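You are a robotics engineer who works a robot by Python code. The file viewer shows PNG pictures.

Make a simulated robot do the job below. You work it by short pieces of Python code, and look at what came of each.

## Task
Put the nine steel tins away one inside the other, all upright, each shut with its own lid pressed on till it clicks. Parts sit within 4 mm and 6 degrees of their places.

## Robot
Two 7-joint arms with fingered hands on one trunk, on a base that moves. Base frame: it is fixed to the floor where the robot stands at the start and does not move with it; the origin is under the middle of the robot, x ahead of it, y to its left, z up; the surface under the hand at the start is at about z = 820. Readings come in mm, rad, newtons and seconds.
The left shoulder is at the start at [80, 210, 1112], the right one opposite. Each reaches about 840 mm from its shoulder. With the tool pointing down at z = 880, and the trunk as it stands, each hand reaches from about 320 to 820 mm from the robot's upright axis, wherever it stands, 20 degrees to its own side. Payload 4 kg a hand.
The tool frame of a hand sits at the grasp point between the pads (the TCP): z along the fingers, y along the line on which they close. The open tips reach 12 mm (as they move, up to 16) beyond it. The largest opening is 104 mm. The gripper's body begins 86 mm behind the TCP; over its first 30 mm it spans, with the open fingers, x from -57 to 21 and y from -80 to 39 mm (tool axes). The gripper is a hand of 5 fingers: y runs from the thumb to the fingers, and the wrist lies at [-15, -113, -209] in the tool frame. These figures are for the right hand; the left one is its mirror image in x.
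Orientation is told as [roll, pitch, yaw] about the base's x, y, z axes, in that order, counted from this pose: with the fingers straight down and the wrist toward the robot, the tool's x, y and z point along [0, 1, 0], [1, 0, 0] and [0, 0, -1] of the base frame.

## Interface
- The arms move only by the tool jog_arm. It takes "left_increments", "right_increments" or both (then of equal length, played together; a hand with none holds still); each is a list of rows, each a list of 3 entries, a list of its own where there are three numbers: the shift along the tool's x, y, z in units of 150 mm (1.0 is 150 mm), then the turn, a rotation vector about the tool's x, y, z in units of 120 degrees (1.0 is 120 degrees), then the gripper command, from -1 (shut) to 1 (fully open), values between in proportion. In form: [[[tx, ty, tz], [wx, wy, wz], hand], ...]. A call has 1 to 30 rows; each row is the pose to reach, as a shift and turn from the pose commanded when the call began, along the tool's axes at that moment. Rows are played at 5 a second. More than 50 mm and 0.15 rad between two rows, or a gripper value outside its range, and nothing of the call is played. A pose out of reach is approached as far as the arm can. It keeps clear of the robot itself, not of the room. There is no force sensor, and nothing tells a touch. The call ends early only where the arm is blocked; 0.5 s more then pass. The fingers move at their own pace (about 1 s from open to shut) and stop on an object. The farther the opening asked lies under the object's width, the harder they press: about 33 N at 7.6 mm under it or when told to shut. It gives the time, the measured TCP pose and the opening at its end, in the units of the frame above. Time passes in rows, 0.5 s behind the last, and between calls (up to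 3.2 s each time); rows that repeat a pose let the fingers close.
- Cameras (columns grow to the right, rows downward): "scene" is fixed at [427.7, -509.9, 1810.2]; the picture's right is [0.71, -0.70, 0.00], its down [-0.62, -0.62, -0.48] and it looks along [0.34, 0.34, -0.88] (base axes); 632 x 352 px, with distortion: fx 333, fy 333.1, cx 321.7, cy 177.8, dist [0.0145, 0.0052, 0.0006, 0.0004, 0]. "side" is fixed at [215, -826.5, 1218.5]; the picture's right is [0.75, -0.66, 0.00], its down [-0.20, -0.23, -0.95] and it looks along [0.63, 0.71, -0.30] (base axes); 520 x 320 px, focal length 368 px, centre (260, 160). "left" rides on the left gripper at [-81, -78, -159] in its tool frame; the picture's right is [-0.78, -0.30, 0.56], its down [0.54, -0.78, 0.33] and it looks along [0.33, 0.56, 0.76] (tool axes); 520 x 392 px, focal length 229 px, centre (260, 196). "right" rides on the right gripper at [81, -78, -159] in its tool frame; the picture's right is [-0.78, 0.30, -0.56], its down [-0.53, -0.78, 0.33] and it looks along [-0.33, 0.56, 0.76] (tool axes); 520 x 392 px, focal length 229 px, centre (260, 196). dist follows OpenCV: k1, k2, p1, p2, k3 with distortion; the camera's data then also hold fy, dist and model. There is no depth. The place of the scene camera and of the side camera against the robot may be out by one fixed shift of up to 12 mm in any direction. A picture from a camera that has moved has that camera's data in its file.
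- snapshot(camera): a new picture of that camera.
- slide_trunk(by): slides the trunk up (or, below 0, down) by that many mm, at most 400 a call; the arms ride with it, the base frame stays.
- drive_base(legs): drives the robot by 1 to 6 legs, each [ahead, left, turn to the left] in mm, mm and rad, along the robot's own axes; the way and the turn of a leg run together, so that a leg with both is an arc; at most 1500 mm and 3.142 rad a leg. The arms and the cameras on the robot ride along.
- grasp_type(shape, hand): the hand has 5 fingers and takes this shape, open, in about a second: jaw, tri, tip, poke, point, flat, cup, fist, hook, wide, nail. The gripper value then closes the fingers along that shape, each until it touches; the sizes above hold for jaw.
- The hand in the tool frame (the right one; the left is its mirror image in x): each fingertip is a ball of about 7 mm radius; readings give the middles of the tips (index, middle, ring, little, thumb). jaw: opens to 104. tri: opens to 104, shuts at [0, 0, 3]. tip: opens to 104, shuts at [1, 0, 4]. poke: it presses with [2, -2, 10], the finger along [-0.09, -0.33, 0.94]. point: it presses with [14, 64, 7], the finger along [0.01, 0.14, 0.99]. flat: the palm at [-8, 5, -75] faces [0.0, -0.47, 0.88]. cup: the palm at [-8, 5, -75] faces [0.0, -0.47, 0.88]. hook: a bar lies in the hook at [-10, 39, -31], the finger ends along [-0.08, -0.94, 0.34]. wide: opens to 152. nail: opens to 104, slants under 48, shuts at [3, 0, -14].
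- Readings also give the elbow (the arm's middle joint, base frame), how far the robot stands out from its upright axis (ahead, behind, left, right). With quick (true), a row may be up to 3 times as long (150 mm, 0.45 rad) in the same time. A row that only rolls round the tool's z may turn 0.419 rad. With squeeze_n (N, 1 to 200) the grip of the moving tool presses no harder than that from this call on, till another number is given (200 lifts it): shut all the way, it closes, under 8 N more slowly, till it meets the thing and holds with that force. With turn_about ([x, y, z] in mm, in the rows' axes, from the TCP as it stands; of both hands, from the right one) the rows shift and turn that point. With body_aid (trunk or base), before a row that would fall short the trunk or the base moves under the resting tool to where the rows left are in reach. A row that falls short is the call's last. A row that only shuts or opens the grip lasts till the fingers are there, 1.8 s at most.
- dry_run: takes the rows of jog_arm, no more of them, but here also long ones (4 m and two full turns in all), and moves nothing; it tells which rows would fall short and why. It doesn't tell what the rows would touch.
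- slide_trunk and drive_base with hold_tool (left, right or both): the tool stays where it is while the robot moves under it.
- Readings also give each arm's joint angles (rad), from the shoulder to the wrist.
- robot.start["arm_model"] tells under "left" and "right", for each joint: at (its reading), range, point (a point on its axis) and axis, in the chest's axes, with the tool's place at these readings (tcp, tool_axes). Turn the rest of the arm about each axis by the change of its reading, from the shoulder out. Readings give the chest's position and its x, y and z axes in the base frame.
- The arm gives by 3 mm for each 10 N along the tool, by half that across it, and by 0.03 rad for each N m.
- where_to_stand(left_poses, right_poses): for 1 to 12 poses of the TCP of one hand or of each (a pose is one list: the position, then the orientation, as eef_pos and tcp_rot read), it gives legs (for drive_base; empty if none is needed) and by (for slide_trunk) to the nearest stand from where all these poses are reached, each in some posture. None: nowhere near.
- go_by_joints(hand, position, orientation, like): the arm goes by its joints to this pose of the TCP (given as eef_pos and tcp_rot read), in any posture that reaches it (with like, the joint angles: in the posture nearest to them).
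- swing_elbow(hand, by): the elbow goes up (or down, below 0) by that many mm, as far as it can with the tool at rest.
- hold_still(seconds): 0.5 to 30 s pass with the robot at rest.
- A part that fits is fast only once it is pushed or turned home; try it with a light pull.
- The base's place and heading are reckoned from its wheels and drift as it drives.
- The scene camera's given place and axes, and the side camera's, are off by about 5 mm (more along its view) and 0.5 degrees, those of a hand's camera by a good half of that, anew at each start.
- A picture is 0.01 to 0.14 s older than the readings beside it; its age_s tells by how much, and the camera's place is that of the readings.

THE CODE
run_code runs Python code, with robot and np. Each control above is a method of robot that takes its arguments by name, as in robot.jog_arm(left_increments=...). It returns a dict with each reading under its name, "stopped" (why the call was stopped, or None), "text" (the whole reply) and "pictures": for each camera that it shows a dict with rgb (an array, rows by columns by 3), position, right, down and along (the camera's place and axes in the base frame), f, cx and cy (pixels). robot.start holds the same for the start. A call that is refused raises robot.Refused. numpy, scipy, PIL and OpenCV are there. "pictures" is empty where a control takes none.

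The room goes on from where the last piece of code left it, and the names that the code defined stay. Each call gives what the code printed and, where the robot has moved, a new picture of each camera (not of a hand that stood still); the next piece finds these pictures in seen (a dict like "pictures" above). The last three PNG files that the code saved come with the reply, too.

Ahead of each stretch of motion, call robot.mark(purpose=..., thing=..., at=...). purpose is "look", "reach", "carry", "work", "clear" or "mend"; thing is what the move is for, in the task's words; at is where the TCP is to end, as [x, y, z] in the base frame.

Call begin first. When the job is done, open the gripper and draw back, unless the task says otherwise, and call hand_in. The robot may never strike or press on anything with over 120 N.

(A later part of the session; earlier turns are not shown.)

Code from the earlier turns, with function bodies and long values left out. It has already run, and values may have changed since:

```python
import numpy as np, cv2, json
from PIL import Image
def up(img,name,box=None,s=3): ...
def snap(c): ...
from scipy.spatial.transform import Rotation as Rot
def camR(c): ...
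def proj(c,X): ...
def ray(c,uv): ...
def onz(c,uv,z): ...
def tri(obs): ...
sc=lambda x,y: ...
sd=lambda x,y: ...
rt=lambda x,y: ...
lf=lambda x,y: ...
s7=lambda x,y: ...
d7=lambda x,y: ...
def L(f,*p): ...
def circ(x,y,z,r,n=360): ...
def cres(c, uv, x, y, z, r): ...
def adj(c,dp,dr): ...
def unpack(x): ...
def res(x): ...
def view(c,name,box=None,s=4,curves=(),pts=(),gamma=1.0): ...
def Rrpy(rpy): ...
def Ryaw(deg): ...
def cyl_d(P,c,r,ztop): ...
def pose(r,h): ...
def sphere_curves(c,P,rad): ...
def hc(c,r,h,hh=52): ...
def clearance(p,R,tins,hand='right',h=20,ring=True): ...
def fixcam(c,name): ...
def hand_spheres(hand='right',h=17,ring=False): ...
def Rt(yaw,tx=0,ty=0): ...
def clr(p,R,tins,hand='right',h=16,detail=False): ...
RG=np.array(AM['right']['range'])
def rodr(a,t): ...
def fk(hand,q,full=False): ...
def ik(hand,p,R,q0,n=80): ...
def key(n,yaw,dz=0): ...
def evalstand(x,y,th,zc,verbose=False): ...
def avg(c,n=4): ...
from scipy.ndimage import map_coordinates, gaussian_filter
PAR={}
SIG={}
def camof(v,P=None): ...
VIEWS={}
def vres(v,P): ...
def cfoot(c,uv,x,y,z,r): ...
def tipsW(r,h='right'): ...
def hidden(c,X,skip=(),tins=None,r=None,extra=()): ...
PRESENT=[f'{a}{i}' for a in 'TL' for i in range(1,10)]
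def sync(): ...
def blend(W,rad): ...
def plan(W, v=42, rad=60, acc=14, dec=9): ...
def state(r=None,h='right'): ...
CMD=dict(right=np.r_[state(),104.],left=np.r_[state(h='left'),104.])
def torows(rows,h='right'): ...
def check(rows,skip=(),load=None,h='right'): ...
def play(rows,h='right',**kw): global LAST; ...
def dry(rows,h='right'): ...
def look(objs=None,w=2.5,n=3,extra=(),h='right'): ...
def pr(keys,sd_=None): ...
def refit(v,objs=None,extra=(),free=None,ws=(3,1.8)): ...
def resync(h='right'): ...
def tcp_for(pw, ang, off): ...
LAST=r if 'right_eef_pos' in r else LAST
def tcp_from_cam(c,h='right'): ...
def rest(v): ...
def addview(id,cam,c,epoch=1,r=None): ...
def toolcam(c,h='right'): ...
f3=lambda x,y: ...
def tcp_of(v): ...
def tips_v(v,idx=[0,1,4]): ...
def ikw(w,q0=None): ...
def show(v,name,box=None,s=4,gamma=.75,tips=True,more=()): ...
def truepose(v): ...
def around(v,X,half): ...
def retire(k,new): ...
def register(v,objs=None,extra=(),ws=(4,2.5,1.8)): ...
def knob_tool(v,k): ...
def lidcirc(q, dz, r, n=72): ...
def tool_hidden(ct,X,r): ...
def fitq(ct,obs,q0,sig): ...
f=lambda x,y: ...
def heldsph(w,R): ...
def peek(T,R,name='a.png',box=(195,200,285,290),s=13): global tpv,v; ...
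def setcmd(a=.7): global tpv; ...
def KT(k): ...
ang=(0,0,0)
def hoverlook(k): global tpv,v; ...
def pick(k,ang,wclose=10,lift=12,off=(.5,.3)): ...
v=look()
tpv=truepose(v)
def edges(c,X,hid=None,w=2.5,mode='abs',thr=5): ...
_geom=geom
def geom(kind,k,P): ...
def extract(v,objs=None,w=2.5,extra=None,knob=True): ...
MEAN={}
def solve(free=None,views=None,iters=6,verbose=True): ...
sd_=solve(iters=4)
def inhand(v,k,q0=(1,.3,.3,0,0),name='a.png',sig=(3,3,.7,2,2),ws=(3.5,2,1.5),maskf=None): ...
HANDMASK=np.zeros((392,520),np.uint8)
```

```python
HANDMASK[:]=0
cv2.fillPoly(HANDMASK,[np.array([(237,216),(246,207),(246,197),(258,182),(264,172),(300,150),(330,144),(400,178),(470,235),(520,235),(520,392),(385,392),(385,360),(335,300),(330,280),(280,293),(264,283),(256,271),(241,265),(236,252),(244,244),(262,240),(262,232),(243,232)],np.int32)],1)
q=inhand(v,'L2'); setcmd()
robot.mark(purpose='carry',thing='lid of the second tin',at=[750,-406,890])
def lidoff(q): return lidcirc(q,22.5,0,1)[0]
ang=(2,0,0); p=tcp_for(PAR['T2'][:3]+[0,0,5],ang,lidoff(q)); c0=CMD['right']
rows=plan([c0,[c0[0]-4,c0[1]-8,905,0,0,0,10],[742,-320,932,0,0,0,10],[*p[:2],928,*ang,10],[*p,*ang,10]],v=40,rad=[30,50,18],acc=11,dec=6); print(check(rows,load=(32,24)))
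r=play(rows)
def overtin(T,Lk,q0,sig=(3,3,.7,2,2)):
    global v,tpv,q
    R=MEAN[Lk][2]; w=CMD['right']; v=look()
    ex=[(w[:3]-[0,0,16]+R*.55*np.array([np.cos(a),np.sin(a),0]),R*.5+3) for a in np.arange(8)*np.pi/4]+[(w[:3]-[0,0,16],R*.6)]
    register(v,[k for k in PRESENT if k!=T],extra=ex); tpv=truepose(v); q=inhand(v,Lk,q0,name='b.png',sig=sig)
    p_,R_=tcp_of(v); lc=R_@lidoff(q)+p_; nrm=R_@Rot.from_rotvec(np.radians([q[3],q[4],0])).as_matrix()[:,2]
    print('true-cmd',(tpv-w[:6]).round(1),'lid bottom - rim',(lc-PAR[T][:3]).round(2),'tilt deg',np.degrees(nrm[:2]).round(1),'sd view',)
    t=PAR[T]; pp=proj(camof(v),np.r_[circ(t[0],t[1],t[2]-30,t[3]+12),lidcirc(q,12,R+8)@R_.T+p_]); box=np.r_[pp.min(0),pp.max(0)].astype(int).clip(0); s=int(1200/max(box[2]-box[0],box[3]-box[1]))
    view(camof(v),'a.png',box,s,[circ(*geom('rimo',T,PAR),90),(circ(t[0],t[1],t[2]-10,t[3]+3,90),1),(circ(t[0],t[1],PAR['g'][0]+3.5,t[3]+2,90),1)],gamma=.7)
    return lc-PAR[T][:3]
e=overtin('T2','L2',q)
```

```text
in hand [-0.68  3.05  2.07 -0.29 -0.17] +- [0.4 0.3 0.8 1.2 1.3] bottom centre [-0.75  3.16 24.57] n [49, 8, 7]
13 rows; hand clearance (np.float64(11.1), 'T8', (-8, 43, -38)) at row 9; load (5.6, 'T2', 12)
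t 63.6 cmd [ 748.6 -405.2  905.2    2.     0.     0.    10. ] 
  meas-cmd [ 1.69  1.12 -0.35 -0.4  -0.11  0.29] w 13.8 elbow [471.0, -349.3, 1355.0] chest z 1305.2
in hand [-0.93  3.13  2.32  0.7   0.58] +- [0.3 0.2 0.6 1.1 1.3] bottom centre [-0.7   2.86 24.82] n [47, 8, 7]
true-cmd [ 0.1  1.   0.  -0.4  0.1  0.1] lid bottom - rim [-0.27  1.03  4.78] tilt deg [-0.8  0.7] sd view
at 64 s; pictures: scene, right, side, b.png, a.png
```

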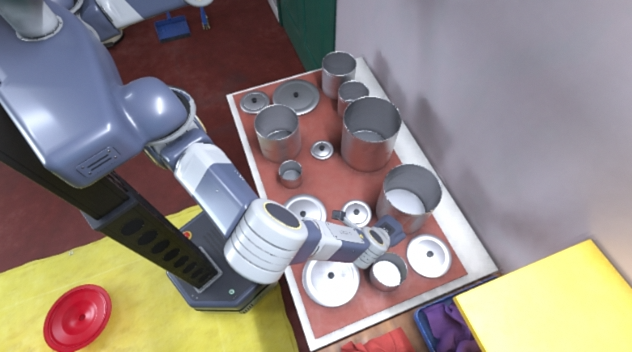

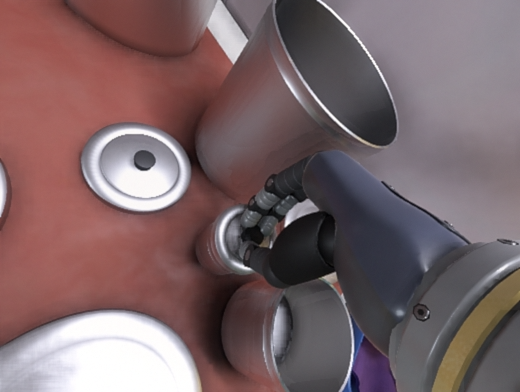

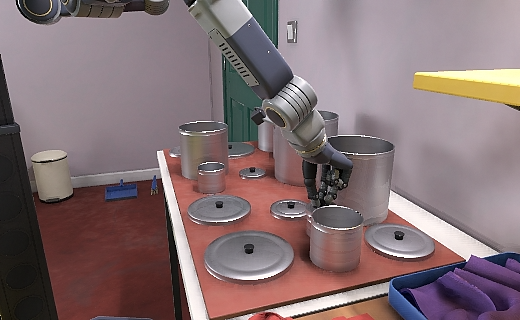

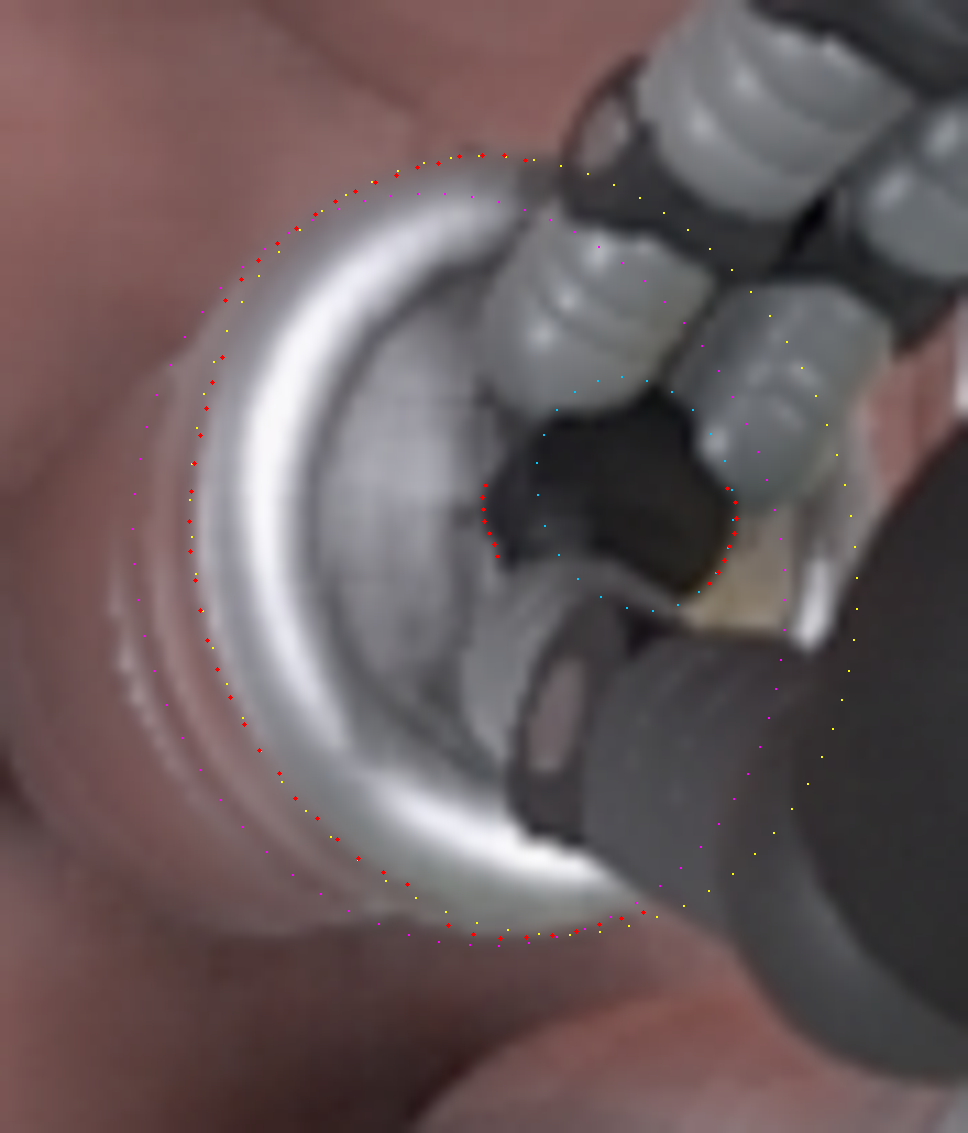

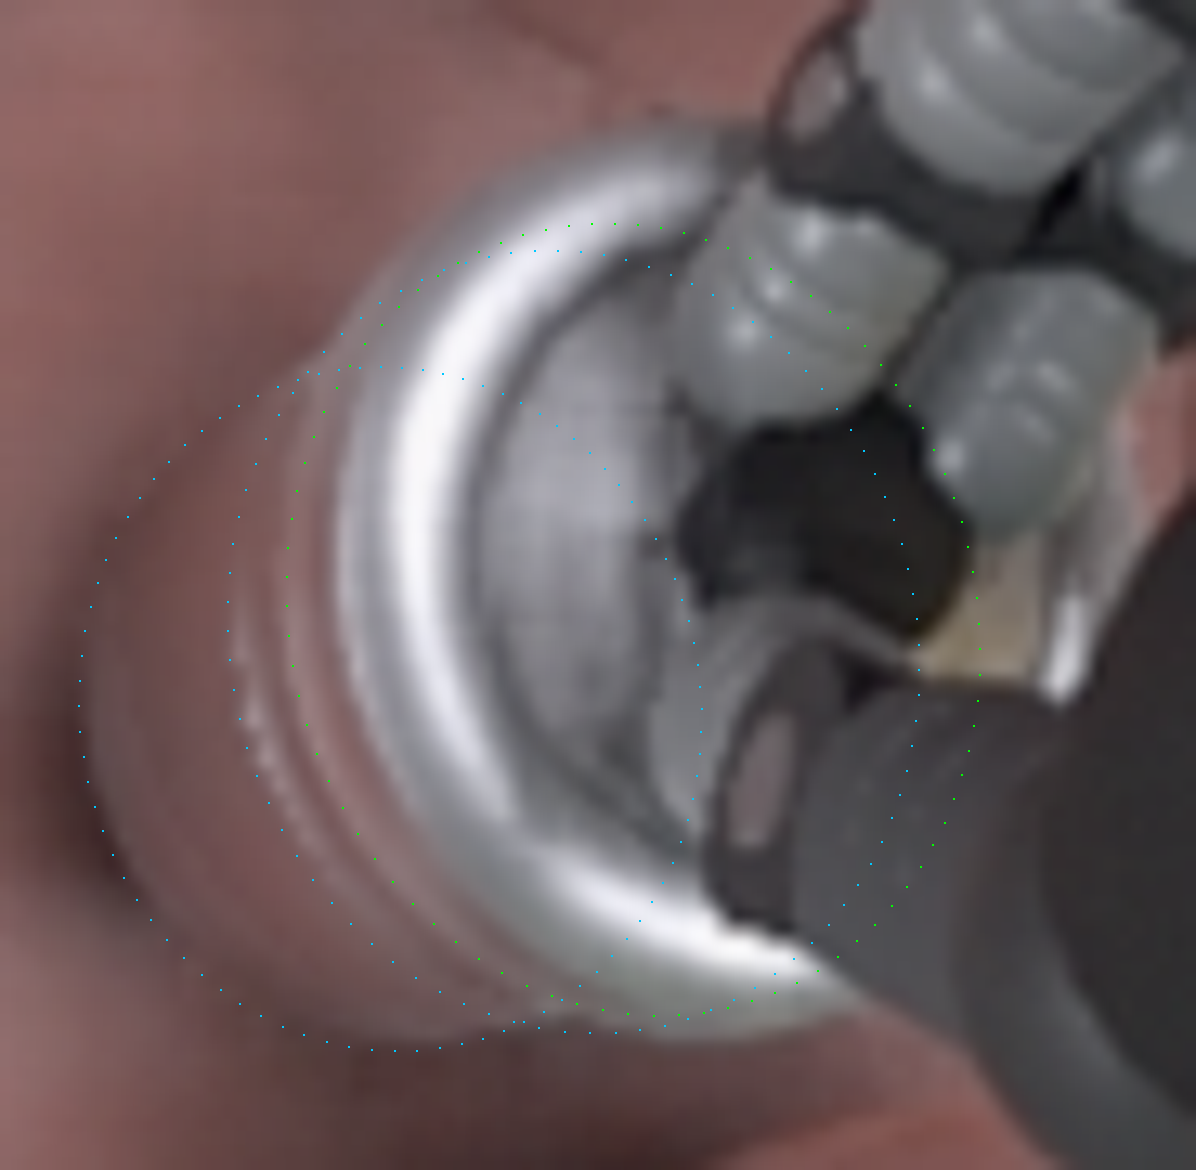

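```python
def seat(e,T,R,depth=4.,box=None):
    setcmd(1.); c0=CMD['right'].copy(); tot=e[2]+depth; n=max(3,int(np.ceil(tot/2.2)))
    rows=np.array([c0+np.r_[-e[0],-e[1],-tot*(i+1)/n,0,0,0,0] for i in range(n)])
    r=play(rows); print(r['right_fingertips']); return peek2(T,R)
def heldsph(w,R):
    return [(w[:3]-[0,0,16]+R*.55*np.array([np.cos(a),np.sin(a),0]),R*.5+3) for a in np.arange(8)*np.pi/4]+[(w[:3]-[0,0,16],R*.6)]
def peek2(T,R,name='a.png',keep=False):
    global v,tpv
    w=np.r_[state()[:3],CMD['right'][3:]]
    v=look(); register(v,[k for k in PRESENT if k!=T],extra=heldsph(w,R)); tpv=truepose(v); rt_=Rt(*tpv[3:]).T@(PAR[T][:3]-tpv[:3])
    print('true',tpv.round(1),'true-cmd',(tpv-CMD['right'][:6]).round(1),'rim in tool',rt_.round(1))
    ct=camof(dict(cam='right',c=toolcam(v['c']))); pp=proj(ct,np.r_[circ(0,0,12,R+10),circ(0,0,45,R+10)]); box=np.r_[pp.min(0),pp.max(0)].astype(int).clip(0); s=int(1000/max(box[2]-box[0],box[3]-box[1]))
    view(camof(v),name,box,s,gamma=.7)
    if not keep: v['obs']={}
    return rt_
rt_=seat(np.array([-.6,1.35,5.5]),'T2',32)
```

```text
t 65.0 cmd [ 749.3 -405.6  895.7    2.     0.     0.    10. ] 
  meas-cmd [-0.88  1.22 -1.08 -0.4  -0.11  0.29] w 13.5 elbow [468.1, -352.3, 1340.9] chest z 1305.2
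[[10.1, 11.6, 2.5], [-9.6, 12.6, 3.0], [-24.4, -3.2, -65.7], [-36.8, -6.0, -71.5], [-0.1, -12.1, 2.2]]
true [ 748.2 -405.8  895.4    1.6    0.     0.2] true-cmd [-1.1 -0.2 -0.3 -0.4  0.   0.2] rim in tool [-0.3  3.6 19.8]
at 65 s; pictures: scene, right, side, a.png
```

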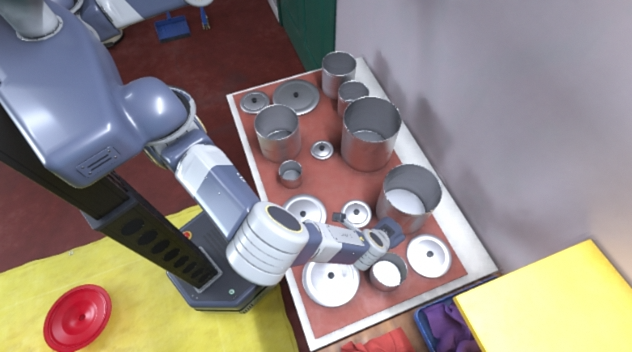

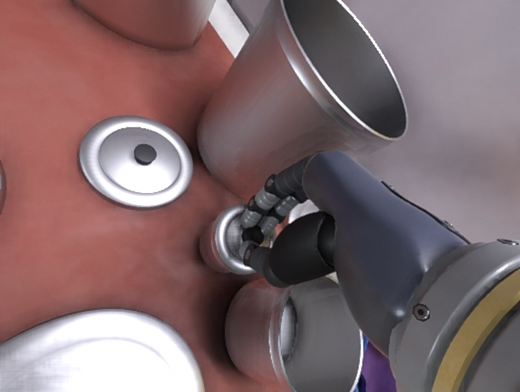

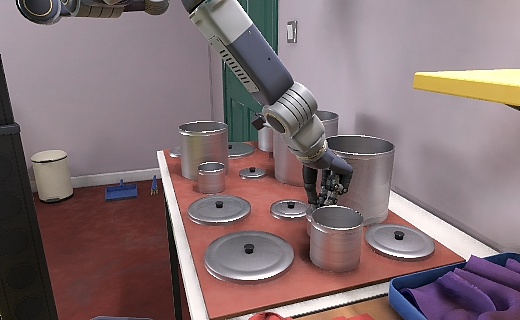

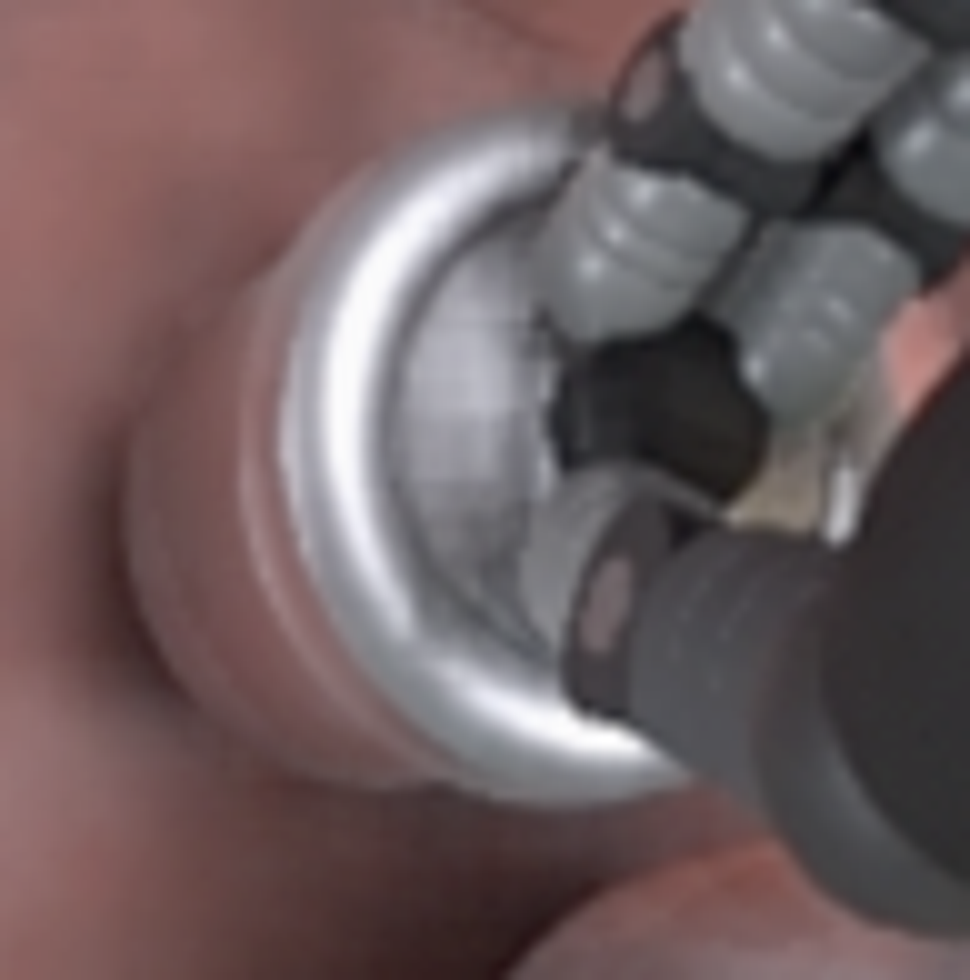

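```python
def press(T,R,over=12):
    robot.mark(purpose='work',thing=f'lid {T[1]} on tin {T[1]} (counted from the smallest)',at=[*PAR[T][:2].round().tolist(),round(PAR[T][2]+14.7)])
    c0=CMD['right'].copy(); zt=PAR[T][2]+14.7-over; n=int(np.ceil((c0[2]-zt)/3.6))
    rows=np.array([[*c0[:2],z_,*c0[3:]] for z_ in list(np.linspace(c0[2],zt,n+1)[1:])+[zt]])
    r=play(rows); print(r['right_fingertips']); return peek2(T,R)
def pull(T,R,up=14):
    c0=CMD['right'].copy(); zs=PAR[T][2]+14.7
    r=play(np.array([[*c0[:2],zs+d_,*c0[3:]] for d_ in (-6,-1,2,up*.55,up)])); print(r['right_fingertips']); peek2(T,R,'b.png')
    cs=camof(dict(cam='side',c=avg('side'))); t=PAR[T]; pp=proj(cs,np.r_[circ(t[0],t[1],PAR['g'][0]-15,t[3]+25),circ(t[0],t[1],t[2]+50,t[3]+25)]); box=np.r_[pp.min(0),pp.max(0)].astype(int).clip(0)
    view(cs,'c.png',box,int(900/max(box[2]-box[0],box[3]-box[1])),[(circ(t[0],t[1],PAR['g'][0]+2,t[3]+2,50),1)],gamma=.8)
rt_=press('T2',32)
if rt_[2]<16: pull('T2',32)
```

```text
t 66.2 cmd [ 749.3 -405.6  878.3    2.     0.     0.    10. ] 
  meas-cmd [ 0.42 -0.78 11.32 -0.05 -0.11 -0.06] w 13.8 elbow [474.7, -349.7, 1336.8] chest z 1304.5
[[10.1, 11.6, 2.5], [-9.6, 12.6, 3.0], [-24.4, -3.2, -65.7], [-36.8, -6.0, -71.5], [0.4, -11.2, 2.5]]
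true [ 749.4 -406.4  890.6    1.9   -0.1   -0.1] true-cmd [ 0.1 -0.8 12.3 -0.1 -0.1 -0.1] rim in tool [ 0.5  2.4 15. ]
t 67.6 cmd [ 749.3 -405.6  904.3    2.     0.     0.    10. ] 
  meas-cmd [ 0.62 -0.88 -1.68  0.12 -0.17  0.11] w 13.7 elbow [471.6, -350.0, 1352.9] chest z 1304.7
[[9.0, 12.4, 3.1], [-9.6, 12.6, 3.0], [-24.4, -3.2, -65.7], [-36.8, -6.0, -71.5], [0.4, -11.2, 2.5]]
true [ 748.5 -406.1  903.8    2.    -0.     0.1] true-cmd [-0.7 -0.4 -0.5  0.  -0.   0.1] rim in tool [ 0.1  3.3 28.2]
at 68 s; pictures: scene, right, side, a.png, b.png, c.png
```

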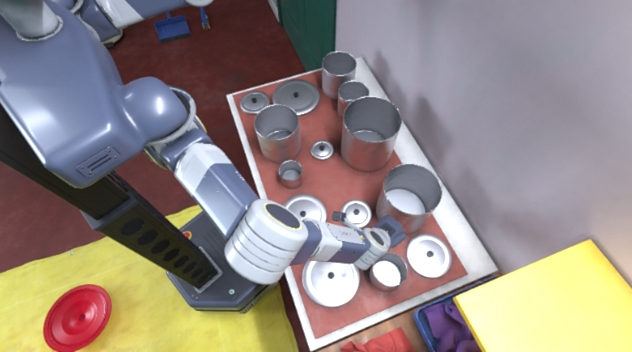

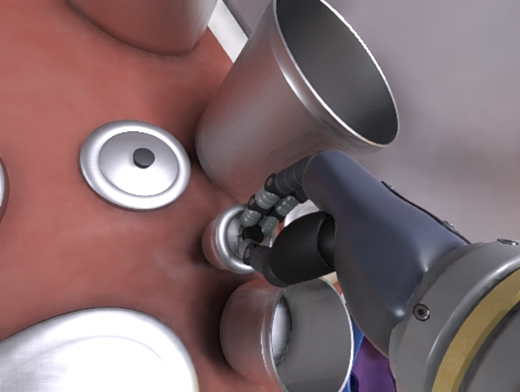

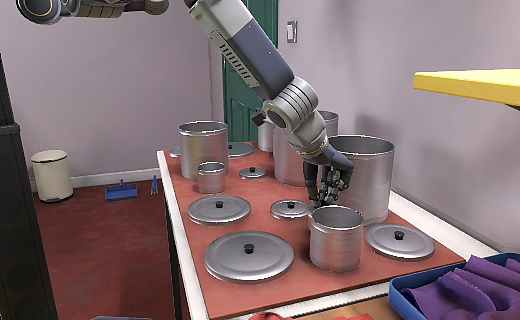

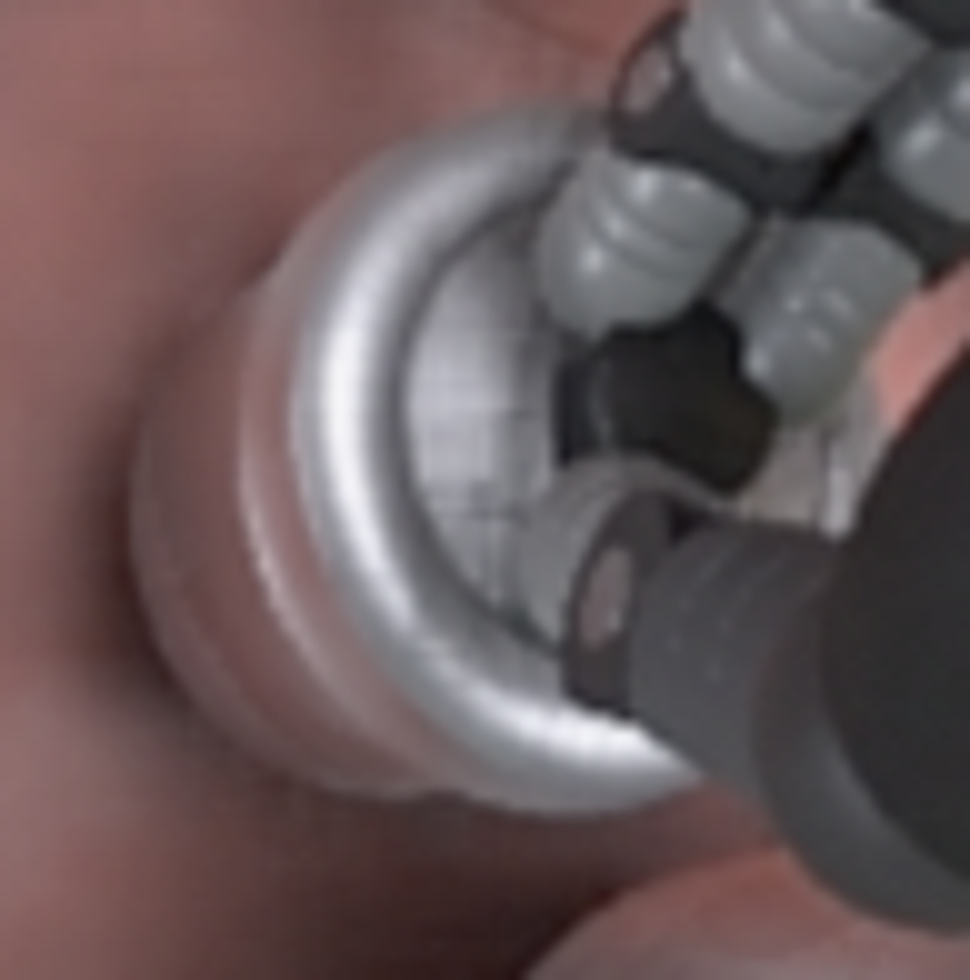

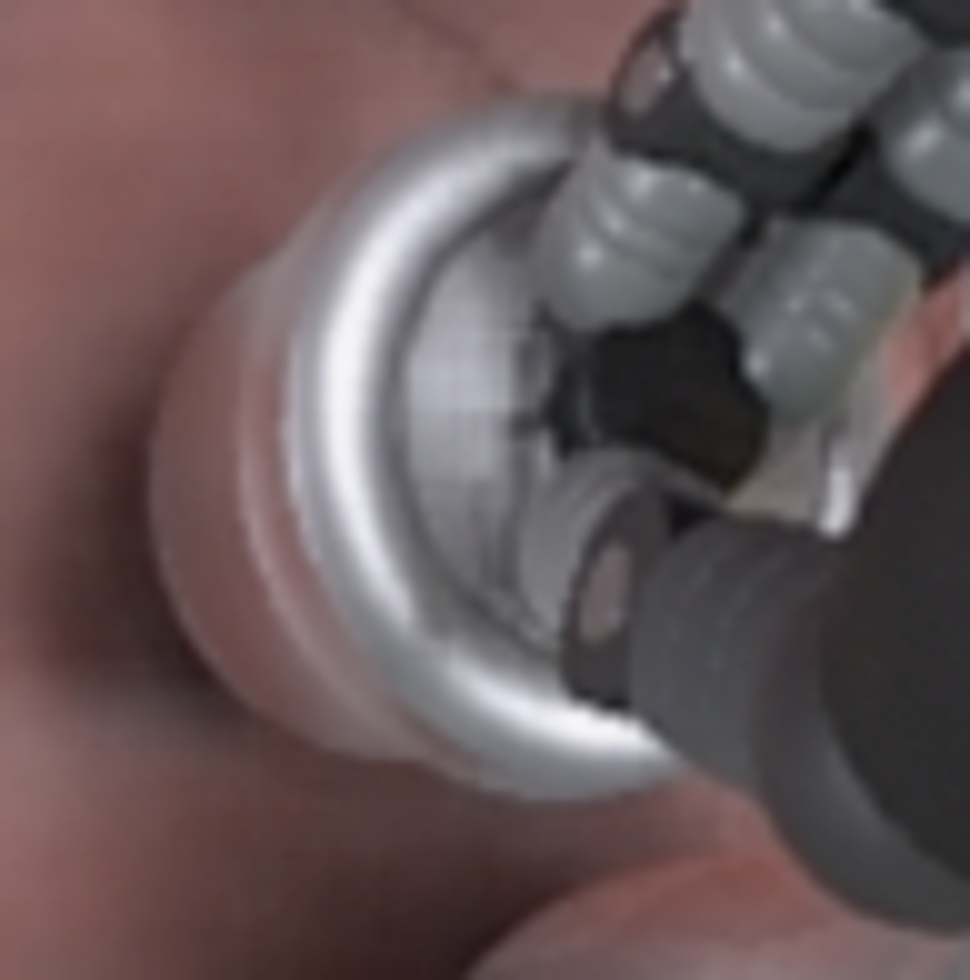

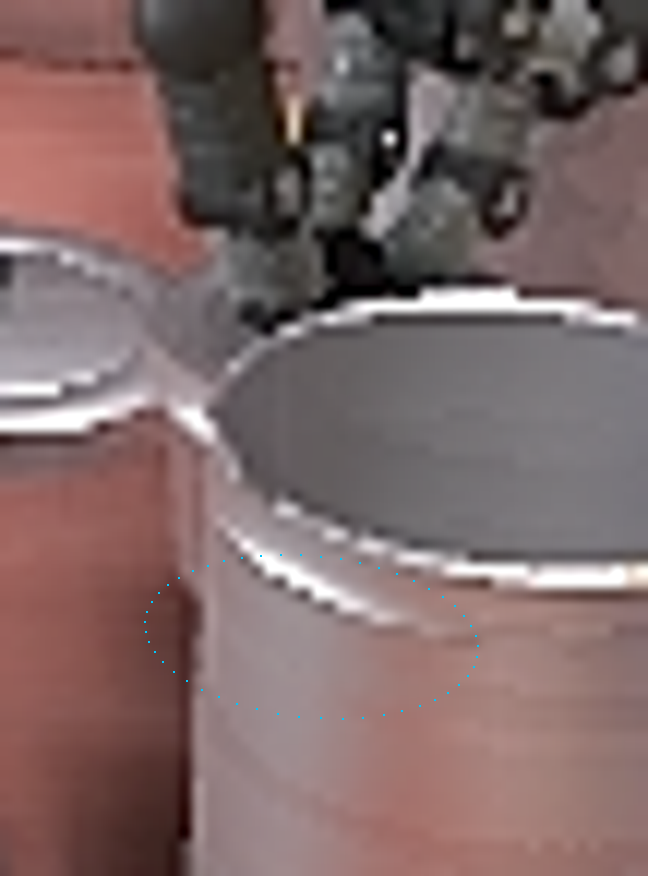

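```python
PRESENT.remove('T2'); setcmd(); x,y=PAR['T3'][:2]; ang=(15,0,0); c0=CMD['right']
robot.mark(purpose='carry',thing='second tin, into the third tin',at=[722,-60,893])
p=tcp_for(PAR['T3'][:3]+[0,0,25],ang,[0,3.3,62])
rows=plan([c0,[c0[0]-3,c0[1]+3,945,2,0,0,10],[732,-250,985,8,0,0,10],[*p,*ang,10]],v=38,rad=[35,60],acc=9,dec=7); print(check(rows,load=(32,62))); 
print(robot.dry_run(right_increments=torows(rows))['text'][:200])
r=play(rows); print(r['right_fingertips'])
def overnext(T,Lk,q0,Hb,sig=(3,3,.7,3,3)):
    # T: the open tin below; Lk: lid of the held nest; Hb: depth of the nest's foot below the knob top
    global v,tpv,q
    R=MEAN[Lk][2]; w=CMD['right']; v=look()
    ex=[s_ for d_ in np.arange(0,Hb-10,15) for s_ in heldsph(w-np.r_[0,0,d_,0,0,0,0],R)]
    register(v,extra=ex); refit(v,ws=(1.8,),free=[v['id']]+list(PRESENT)); tpv=truepose(v); q=inhand(v,Lk,q0,name='b.png',sig=sig)
    p_,R_=tcp_of(v); lc=R_@lidcirc(q,12,0,1)[0]+p_; fc=R_@lidcirc(q,Hb,0,1)[0]+p_
    print(T,PAR[T].round(1),'true-cmd',(tpv-w[:6]).round(1),'lid - rim',(lc-PAR[T][:3]).round(1),'foot - rim',(fc-PAR[T][:3]).round(1))
    t=PAR[T]; pp=proj(camof(v),np.r_[circ(t[0],t[1],t[2]-10,t[3]+14),lidcirc(q,12,R+8)@R_.T+p_]); box=np.r_[pp.min(0),pp.max(0)].astype(int).clip(0); s=int(1200/max(box[2]-box[0],box[3]-box[1]))
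    show(v,'a.png',box,s,tips=False,more=[(lidcirc(q,Hb-3.5,R-3.4)@R_.T+p_,3),(lidcirc(q,12.7,R)@R_.T+p_,2)])
    return lc-PAR[T][:3],fc-PAR[T][:3]
el,ef=overnext('T3','L2',(-.3,2.6,1,0,0),60.5)
```

```text
15 rows; hand clearance (np.float64(12.6), 'T8', (-8, 43, -38)) at row 0; load (12.5, 'T4', 0)
right hand would fall short: row 7, 8, 9, 10, 11, 12, 13, 14, 15 (row 7: the arm would meet the robot's body; short by 24.0 mm and 0.017 rad; another posture of the arm reaches the last pose; with bod
t 70.8 cmd [719.  -61.1 981.7  15.    0.    0.   10. ] 
  meas-cmd [  17.28 -219.92   -5.49   -8.53   -0.23    0.23] w 13.9 elbow [400.2, -330.6, 1386.5] chest z 1304.3
[[9.3, 12.2, 2.5], [-9.6, 12.6, 3.0], [-24.4, -3.2, -65.7], [-36.8, -6.0, -71.5], [0.4, -11.2, 2.5]]
view px 0.17218457179119312 {'rimT3': 22, 'rimoT3': 26, 'rimT4': 26, 'rimoT4': 24, 'rimT8': 37, 'rimT9': 47, 'rimoT9': 12, 'lidL3': 67, 'knobL3': 14, 'lidL4': 56, 'lidL6': 10, 'lidL7': 64, 'knobL7': 24, 'lidL8': 32}
in hand [-2.51  4.76  4.09 -1.03  5.86] +- [0.4 0.3 0.8 1.3 1.6] bottom centre [-0.22  5.16 26.47] n [36, 8, 6]
T3 [722.2 -60.2 894.6  34.5] true-cmd [  16.2 -220.4   -4.    -8.5   -0.2    0.2] lid - rim [  18.1 -221.9   67.1] foot - rim [  18.5 -216.7   18.9]
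at 71 s; pictures: scene, right, side, b.png, a.png
```

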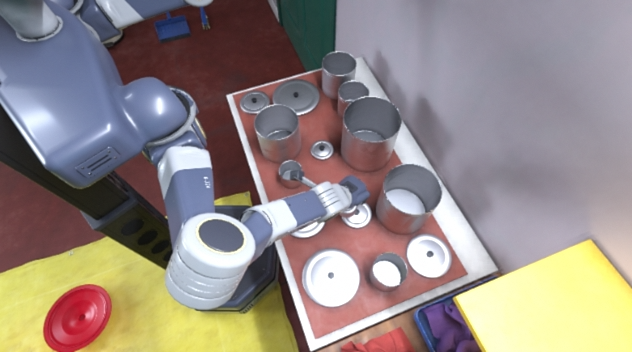

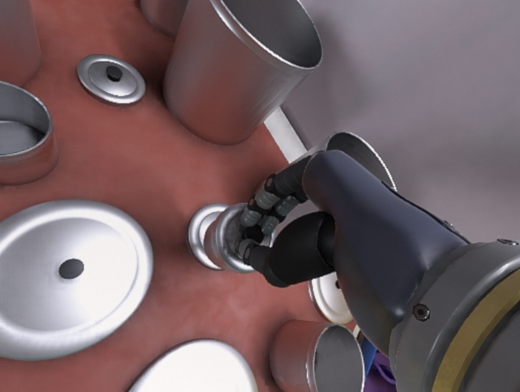

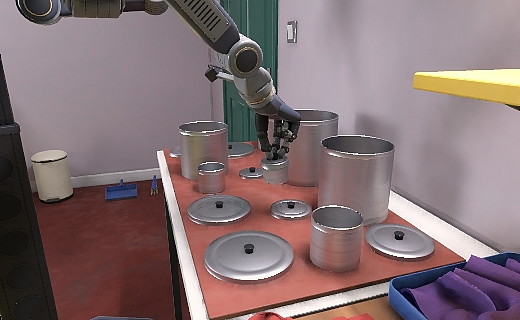

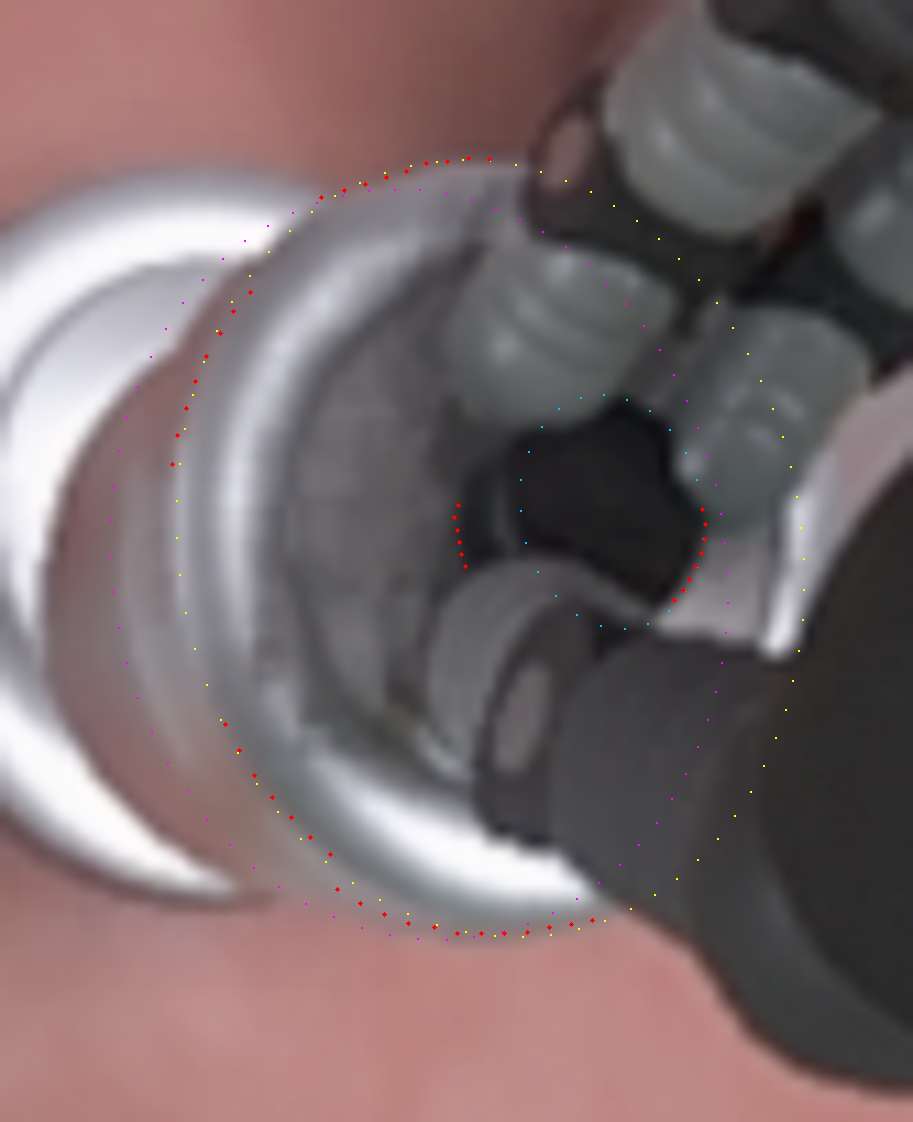

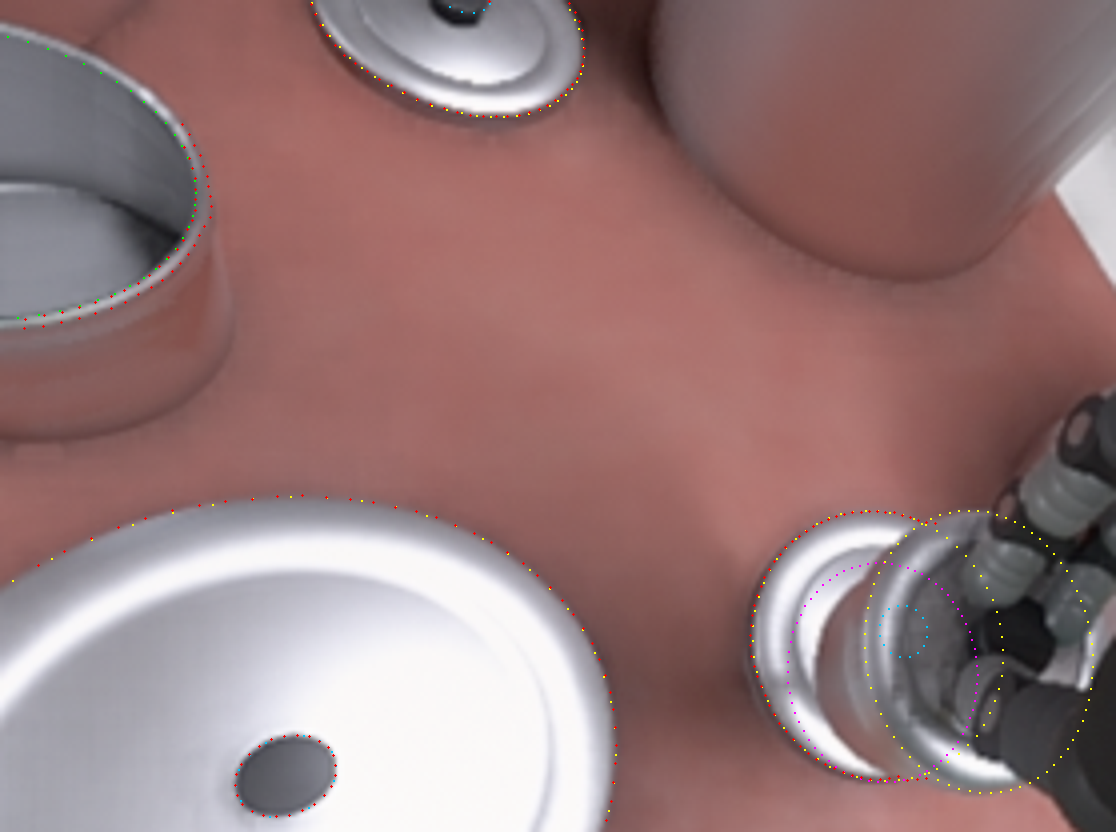

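```python
print(LAST['text']); print(LAST['stopped'])
CMD['right'][:6]=tpv; CMD['right'][4:6]=0
for w_ in ([735,-281,977,6.5,0,0],[719,-61,982,15,0,0],[719,-61,893,15,0,0],[719,-61,982,35,0,0],[719,-61,893,35,0,0]): print(w_,ikw(w_,[.9,.9,-1,1.8,.5,-1.3,.3]))
```

```text
time_s: 70.8
left_eef_pos: [992.8, 310.7, 1397.4]
left_tcp_rot: [0.002, 0.002, -0.004]
left_width: 103.8
left_shape: jaw
left_fingertips: [[-6.3, 58.3, 3.3], [10.5, 59.4, 4.2], [27.9, 59.3, -0.4], [43.5, 56.9, -19.0], [0.1, -59.2, 1.9]]
left_joint angles: [-0.34, 1.751, 0.4, 1.038, -0.627, -2.012, -0.22]
left_elbow: [760.6, 259.4, 1338.1]
right_eef_pos: [736.3, -281.0, 976.2]
right_tcp_rot: [0.004, -0.004, 0.113]
right_width: 13.9
right_shape: tri
right_fingertips: [[9.3, 12.2, 2.5], [-9.6, 12.6, 3.0], [-24.4, -3.2, -65.7], [-36.8, -6.0, -71.5], [0.4, -11.2, 2.5]]
right_joint angles: [1.791, 1.806, -2.271, 1.899, -1.204, 0.202, 2.723]
right_elbow: [400.2, -330.6, 1386.5]
right hand out of reach, approached as far as the arm can: row 7 (row 7: the arm would meet the robot's body; short by 22.0 mm and 0.017 rad)
right joints allow a turn about the tool's z of: [0.0, 0.0]
trunk travel left (down, up): [-677.0, 163.0]
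robot x, y, heading: [400.5, 156.8, -0.004]
stands out: [668.0, 270.0, 291.0, 548.0]
chest position: [401.4, 156.1, 1304.3]
chest axes: [[1.0, -0.0051, -0.0011], [0.0051, 1.0, 0.0012], [0.0011, -0.0012, 1.0]]
None
[735, -281, 977, 6.5, 0, 0] (array([ 1.39,  0.26, -0.39,  1.9 ,  0.68, -1.76, -0.85]), np.float64(0.0), np.float64(0.25), array([ 482., -113., 1007.]))
[719, -61, 982, 15, 0, 0] (array([ 1.62,  1.35, -2.19,  2.39,  0.45, -0.86,  0.89]), np.float64(0.0), np.float64(0.17), array([ 446., -348., 1249.]))
[719, -61, 893, 15, 0, 0] (array([ 1.58,  1.22, -2.47,  2.16,  0.08, -0.72,  1.08]), np.float64(0.0), np.float64(0.1), array([ 462., -340., 1213.]))
[719, -61, 982, 35, 0, 0] (array([ 1.7 ,  1.35, -2.09,  2.3 ,  0.96, -0.71,  0.14]), np.float64(0.0), np.float64(0.17), array([ 422., -343., 1246.]))
[719, -61, 893, 35, 0, 0] (array([ 1.64,  1.24, -2.36,  2.09,  0.64, -0.5 ,  0.28]), np.float64(0.0), np.float64(0.2), array([ 443., -340., 1217.]))
at 71 s; pictures: none, as the robot has not moved
```

```python
def selfmotion(q,sgn,n=400,step=.03,hand='right'):
    q=np.array(q,float); P0_,R0_=fk(hand,q); out=[]; prev=None
    for i in range(n):
        P,Rq,pts,axs=fk(hand,q,True); J=np.r_[(np.cross(axs,P-pts)/300).T,axs.T]; ns=np.linalg.svd(J)[2][-1]
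        if prev is None:
            ns*=np.sign(fk(hand,q+1e-3*ns,True)[2][3,2]-pts[3,2])*sgn
        else: ns*=np.sign(ns@prev)
        prev=ns; e=np.r_[(P0_-P)/300,cv2.Rodrigues(R0_@Rq.T)[0].ravel()]
        out.append(np.r_[q,np.array(LAST['chest axes']).T@pts[3]+LAST['chest position']]); q=q+step*ns+np.linalg.pinv(J)@e
    return np.array(out)
print(selfmotion(LAST['right_joint angles'],-1,220)[::12].round(2)); print(RG.T)
```

```text
[[   1.79    1.81   -2.27    1.9    -1.2     0.2     2.72  398.91 -331.66 1384.41]
 [   1.88    1.69   -2.15    1.9    -1.44    0.34    2.86  371.15 -330.62 1348.67]
 [   1.98    1.52   -2.01    1.9    -1.6     0.54    2.88  342.18 -321.53 1294.  ]
 [   2.05    1.32   -1.86    1.9    -1.73    0.75    2.85  324.93 -302.42 1231.82]
 [   2.1     1.1    -1.73    1.9    -1.84    0.97    2.79  323.37 -274.46 1169.5 ]
 [   2.13    0.89   -1.58    1.9    -1.96    1.17    2.71  337.85 -240.15 1112.8 ]
 [   2.1     0.68   -1.42    1.9    -2.08    1.36    2.61  365.89 -203.23 1066.86]
 [   2.02    0.5    -1.21    1.9    -2.2     1.51    2.51  400.97 -169.15 1035.58]
 [   1.87    0.37   -0.97    1.9    -2.3     1.63    2.42  433.26 -143.33 1018.75]
 [   1.67    0.3    -0.71    1.9    -2.38    1.7     2.35  458.02 -125.94 1011.03]
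 [   1.45    0.26   -0.45    1.9    -2.44    1.75    2.3   477.07 -113.7  1007.56]
 [   1.22    0.24   -0.18    1.9    -2.49    1.78    2.25  493.12 -104.08 1006.12]
 [   0.99    0.24    0.08    1.9    -2.54    1.81    2.2   508.19  -95.57 1005.92]
 [   0.75    0.25    0.35    1.9    -2.6     1.85    2.15  523.99  -87.17 1006.86]
 [   0.53    0.28    0.61    1.9    -2.66    1.88    2.09  542.49  -78.01 1009.41]
 [   0.32    0.34    0.87    1.9    -2.75    1.91    2.01  566.49  -67.18 1015.  ]
 [   0.15    0.44    1.11    1.9    -2.88    1.95    1.89  599.06  -54.41 1026.76]
 [   0.04    0.58    1.31    1.9    -3.05    1.98    1.73  639.31  -41.96 1048.43]
 [  -0.      0.75    1.48    1.9    -3.24    1.98    1.54  680.99  -33.69 1080.87]]
[[-1.867 -1.152 -2.566  0.035 -2.862 -2.007 -3.002]
 [ 1.867  2.164  2.566  2.566  2.862  2.007  3.002]]
at 71 s; pictures: none, as the robot has not moved
```

```python
for n,vv in VIEWS.items():
    if vv['cam']=='right' and vv['r']: print(n,state(vv['r'])[:4].round(),vv['r']['right_joint angles'],vv['r']['right_elbow'][2])
def track(q,rows,hand='right',sub=6):
    # plain least-norm tracking, as a guess at what the controller does
    Rb=np.array(LAST['chest axes']).T; cp=np.array(LAST['chest position']); q=np.array(q,float); o=[]; prev=CMD['right'][:6]
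    for w in rows:
        for s_ in range(1,sub+1):
            ww=prev+(w[:6]-prev)*s_/sub; p_=Rb.T@(ww[:3]-cp); R_=Rb.T@Rt(*ww[3:6])
            for it in range(3):
                P,Rq,pts,axs=fk(hand,q,True); J=np.r_[(np.cross(axs,P-pts)/300).T,axs.T]
                q=q+J.T@np.linalg.solve(J@J.T+2e-3*np.eye(6),np.r_[(p_-P)/300,cv2.Rodrigues(R_@Rq.T)[0].ravel()])
        prev=w[:6]; o.append(np.r_[w[:4],q,(Rb@pts[3]+cp)[2]])
    return np.array(o)
c0=CMD['right']
cands={'fwd':[c0,[790,-240,985,0,0,0,10],[800,-130,985,0,0,0,10],[719,-61,982,10,0,0,10]],
'yaw-':[c0,[770,-230,985,-25,0,0,10],[770,-120,985,-25,0,0,10],[719,-61,982,-10,0,0,10]],
'yaw+':[c0,[770,-230,985,35,0,0,10],[770,-120,985,45,0,0,10],[719,-61,982,45,0,0,10]]}
for k,W in cands.items():
    rows=plan(W,v=38,acc=9,dec=7); print(k,check(rows,load=(32,62)),robot.dry_run(right_increments=torows(rows))['text'][:330]); print(track(LAST['right_joint angles'],rows)[::2].round(2))
```

```text
right0 [ 504. -314. 1198.   -0.] [0.833, 1.756, -0.562, 1.361, 1.178, -2.011, 0.354] 1150.5
right1 [ 900. -158. 1198.   -0.] [0.834, 1.756, -0.56, 1.363, 1.178, -2.012, 0.354] 1150.3
right2 [962.   0. 925. -15.] [0.588, 0.817, -1.367, 1.484, 0.208, -1.377, 1.038] 1093.3
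right3 [966.  -6. 855. -15.] [0.588, 0.723, -1.422, 1.312, 0.112, -1.185, 1.086] 1075.6
right4 [983.  18. 865. -68.] [0.059, 0.843, -1.044, 0.894, 0.086, -1.625, 1.906] 1093.2
right6 [924.  35. 907.  25.] [0.873, 0.838, -1.573, 1.571, 0.679, -0.935, 0.325] 1097.6
right7 [955.   4. 864.  24.] [0.836, 0.826, -1.557, 1.361, 0.714, -0.799, 0.202] 1097.3
right13 [919.  32. 884.  54.] [0.843, 0.956, -1.639, 1.379, 1.257, -0.805, -0.469] 1129.6
right18 [ 745. -405.  949.    0.] [1.854, 1.511, -2.053, 1.447, 2.053, -0.531, -0.745] 1297.8
right20 [ 746. -403.  926.    0.] [1.831, 1.468, -2.084, 1.412, 2.049, -0.494, -0.771] 1280.5
right21 [ 815. -168.  866.    0.] [1.618, 1.065, -2.136, 1.787, 0.478, -0.656, 0.71] 1170.9
right22 [ 815. -167.  865.    0.] [1.613, 1.07, -2.143, 1.791, 0.469, -0.653, 0.726] 1168.4
right23 [ 750. -404.  905.    2.] [1.56, 1.682, -2.553, 1.346, 0.19, 0.337, 1.436] 1355.0
right24 [ 748. -404.  895.    2.] [1.56, 1.651, -2.553, 1.318, 0.185, 0.339, 1.424] 1340.9
right25 [ 750. -406.  890.    2.] [1.552, 1.627, -2.553, 1.29, 0.183, 0.344, 1.415] 1336.8
right26 [ 750. -406.  903.    2.] [1.56, 1.676, -2.553, 1.333, 0.187, 0.347, 1.429] 1352.9
right27 [ 736. -281.  976.    6.] [1.791, 1.806, -2.271, 1.899, -1.204, 0.202, 2.723] 1386.5
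fwd 12 rows; hand clearance (np.float64(46.2), 'T7', (9, 23, -13)) at row 11; load (25.4, 'T3', 11) right hand would fall short: row 2, 3, 4, 5, 6, 7, 8, 9, 10, 11, 12 (row 2: the arm would meet the robot's body; short by 7.0 mm and 0.017 rad; another posture of the arm reaches the last pose; with body_aid the robot looks for a place from which the rows are in reach)
right fingertips at the last pose, as now bent (base frame):
[[ 739.13 -278.54  978.18    6.03    1.74    1.85   -2.3     1.91   -1.21    0.16    2.79 1398.14]
 [ 765.64 -254.44  981.68    2.93    1.37    2.06   -2.6     1.95   -1.04   -0.15    2.98 1457.52]
 [ 793.93 -193.37  984.96    0.04    0.92    2.16   -2.85    2.05   -0.58   -0.39    2.92 1485.51]
 [ 781.06 -121.91  984.32    2.25    0.65    2.17   -2.92    2.2    -0.32   -0.58    2.84 1488.16]
 [ 743.42  -81.8   982.9     6.99    0.58    2.13   -2.93    2.34   -0.28   -0.75    2.76 1477.95]
 [ 721.98  -63.54  982.11    9.63    0.55    2.09   -2.94    2.4    -0.28   -0.85    2.72 1467.14]]
yaw- 14 rows; hand clearance (np.float64(51.6), 'T7', (8, 18, -5)) at row 13; load (25.4, 'T3', 13) right hand would fall short: row 2, 3, 4, 5, 6, 7, 8, 9, 10, 11, 12, 13, 14 (row 2: the arm would meet the robot's body; short by 6.0 mm and 0.052 rad; another posture of the arm reaches the last pose; with body_aid the robot looks for a place from which the rows are in reach)
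right fingertips at the last pose, as now bent (base
[[ 736.11 -280.18  977.85    5.67    1.75    1.85   -2.3     1.91   -1.21    0.16    2.78 1397.67]
 [ 742.67 -270.13  979.23   -0.27    1.47    2.05   -2.61    1.97   -1.06   -0.16    2.95 1455.66]
 [ 755.29 -246.18  981.9   -11.68    1.1     2.16   -2.87    2.08   -0.55   -0.43    2.9  1484.06]
 [ 768.81 -195.9   984.75  -23.92    0.73    2.18   -2.96    2.2    -0.     -0.64    2.89 1490.53]
 [ 761.7  -126.48  984.51  -22.56    0.49    2.15   -2.91    2.3     0.24   -0.81    2.87 1482.53]
 [ 736.98  -82.21  983.06  -15.29    0.4     2.08   -2.87    2.39    0.23   -0.96    2.86 1466.08]
 [ 721.21  -63.55  982.13  -10.65    0.37    2.03   -2.87    2.44    0.18   -1.05    2.85 1453.79]]
yaw+ 14 rows; hand clearance (np.float64(42.4), 'T7', (9, 23, -13)) at row 13; load (25.4, 'T3', 13) every row is in reach
right fingertips at the last pose, as now bent (base frame): [[721.0, -44.0, 977.0], [735.0, -57.0, 977.0], [734.0, -80.0, 1046.0], [741.0, -90.0, 1051.0], [711.0, -67.0, 978.0]]
[[ 736.2  -280.05  977.87    7.3     1.78    1.81   -2.26    1.9    -1.2     0.22    2.72 1386.59]
 [ 743.32 -269.12  979.37   13.17    1.8     1.75   -2.18    1.88   -1.18    0.32    2.6  1366.72]
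 [ 756.43 -243.54  982.14   24.48    1.77    1.67   -2.09    1.85   -1.14    0.47    2.41 1342.22]
 [ 768.76 -196.21  984.74   37.23    1.67    1.64   -2.05    1.87   -1.13    0.56    2.32 1331.21]
 [ 762.   -127.32  984.53   43.49    1.53    1.7    -2.14    2.01   -1.26    0.41    2.51 1352.74]
 [ 737.87  -83.35  983.11   44.95    1.37    1.85   -2.31    2.15   -1.56    0.16    2.92 1397.93]
 [ 721.35  -63.72  982.14   45.      1.45    1.73   -2.25    2.23   -1.95    0.3     3.23 1362.18]]
at 71 s; pictures: scene, side
```

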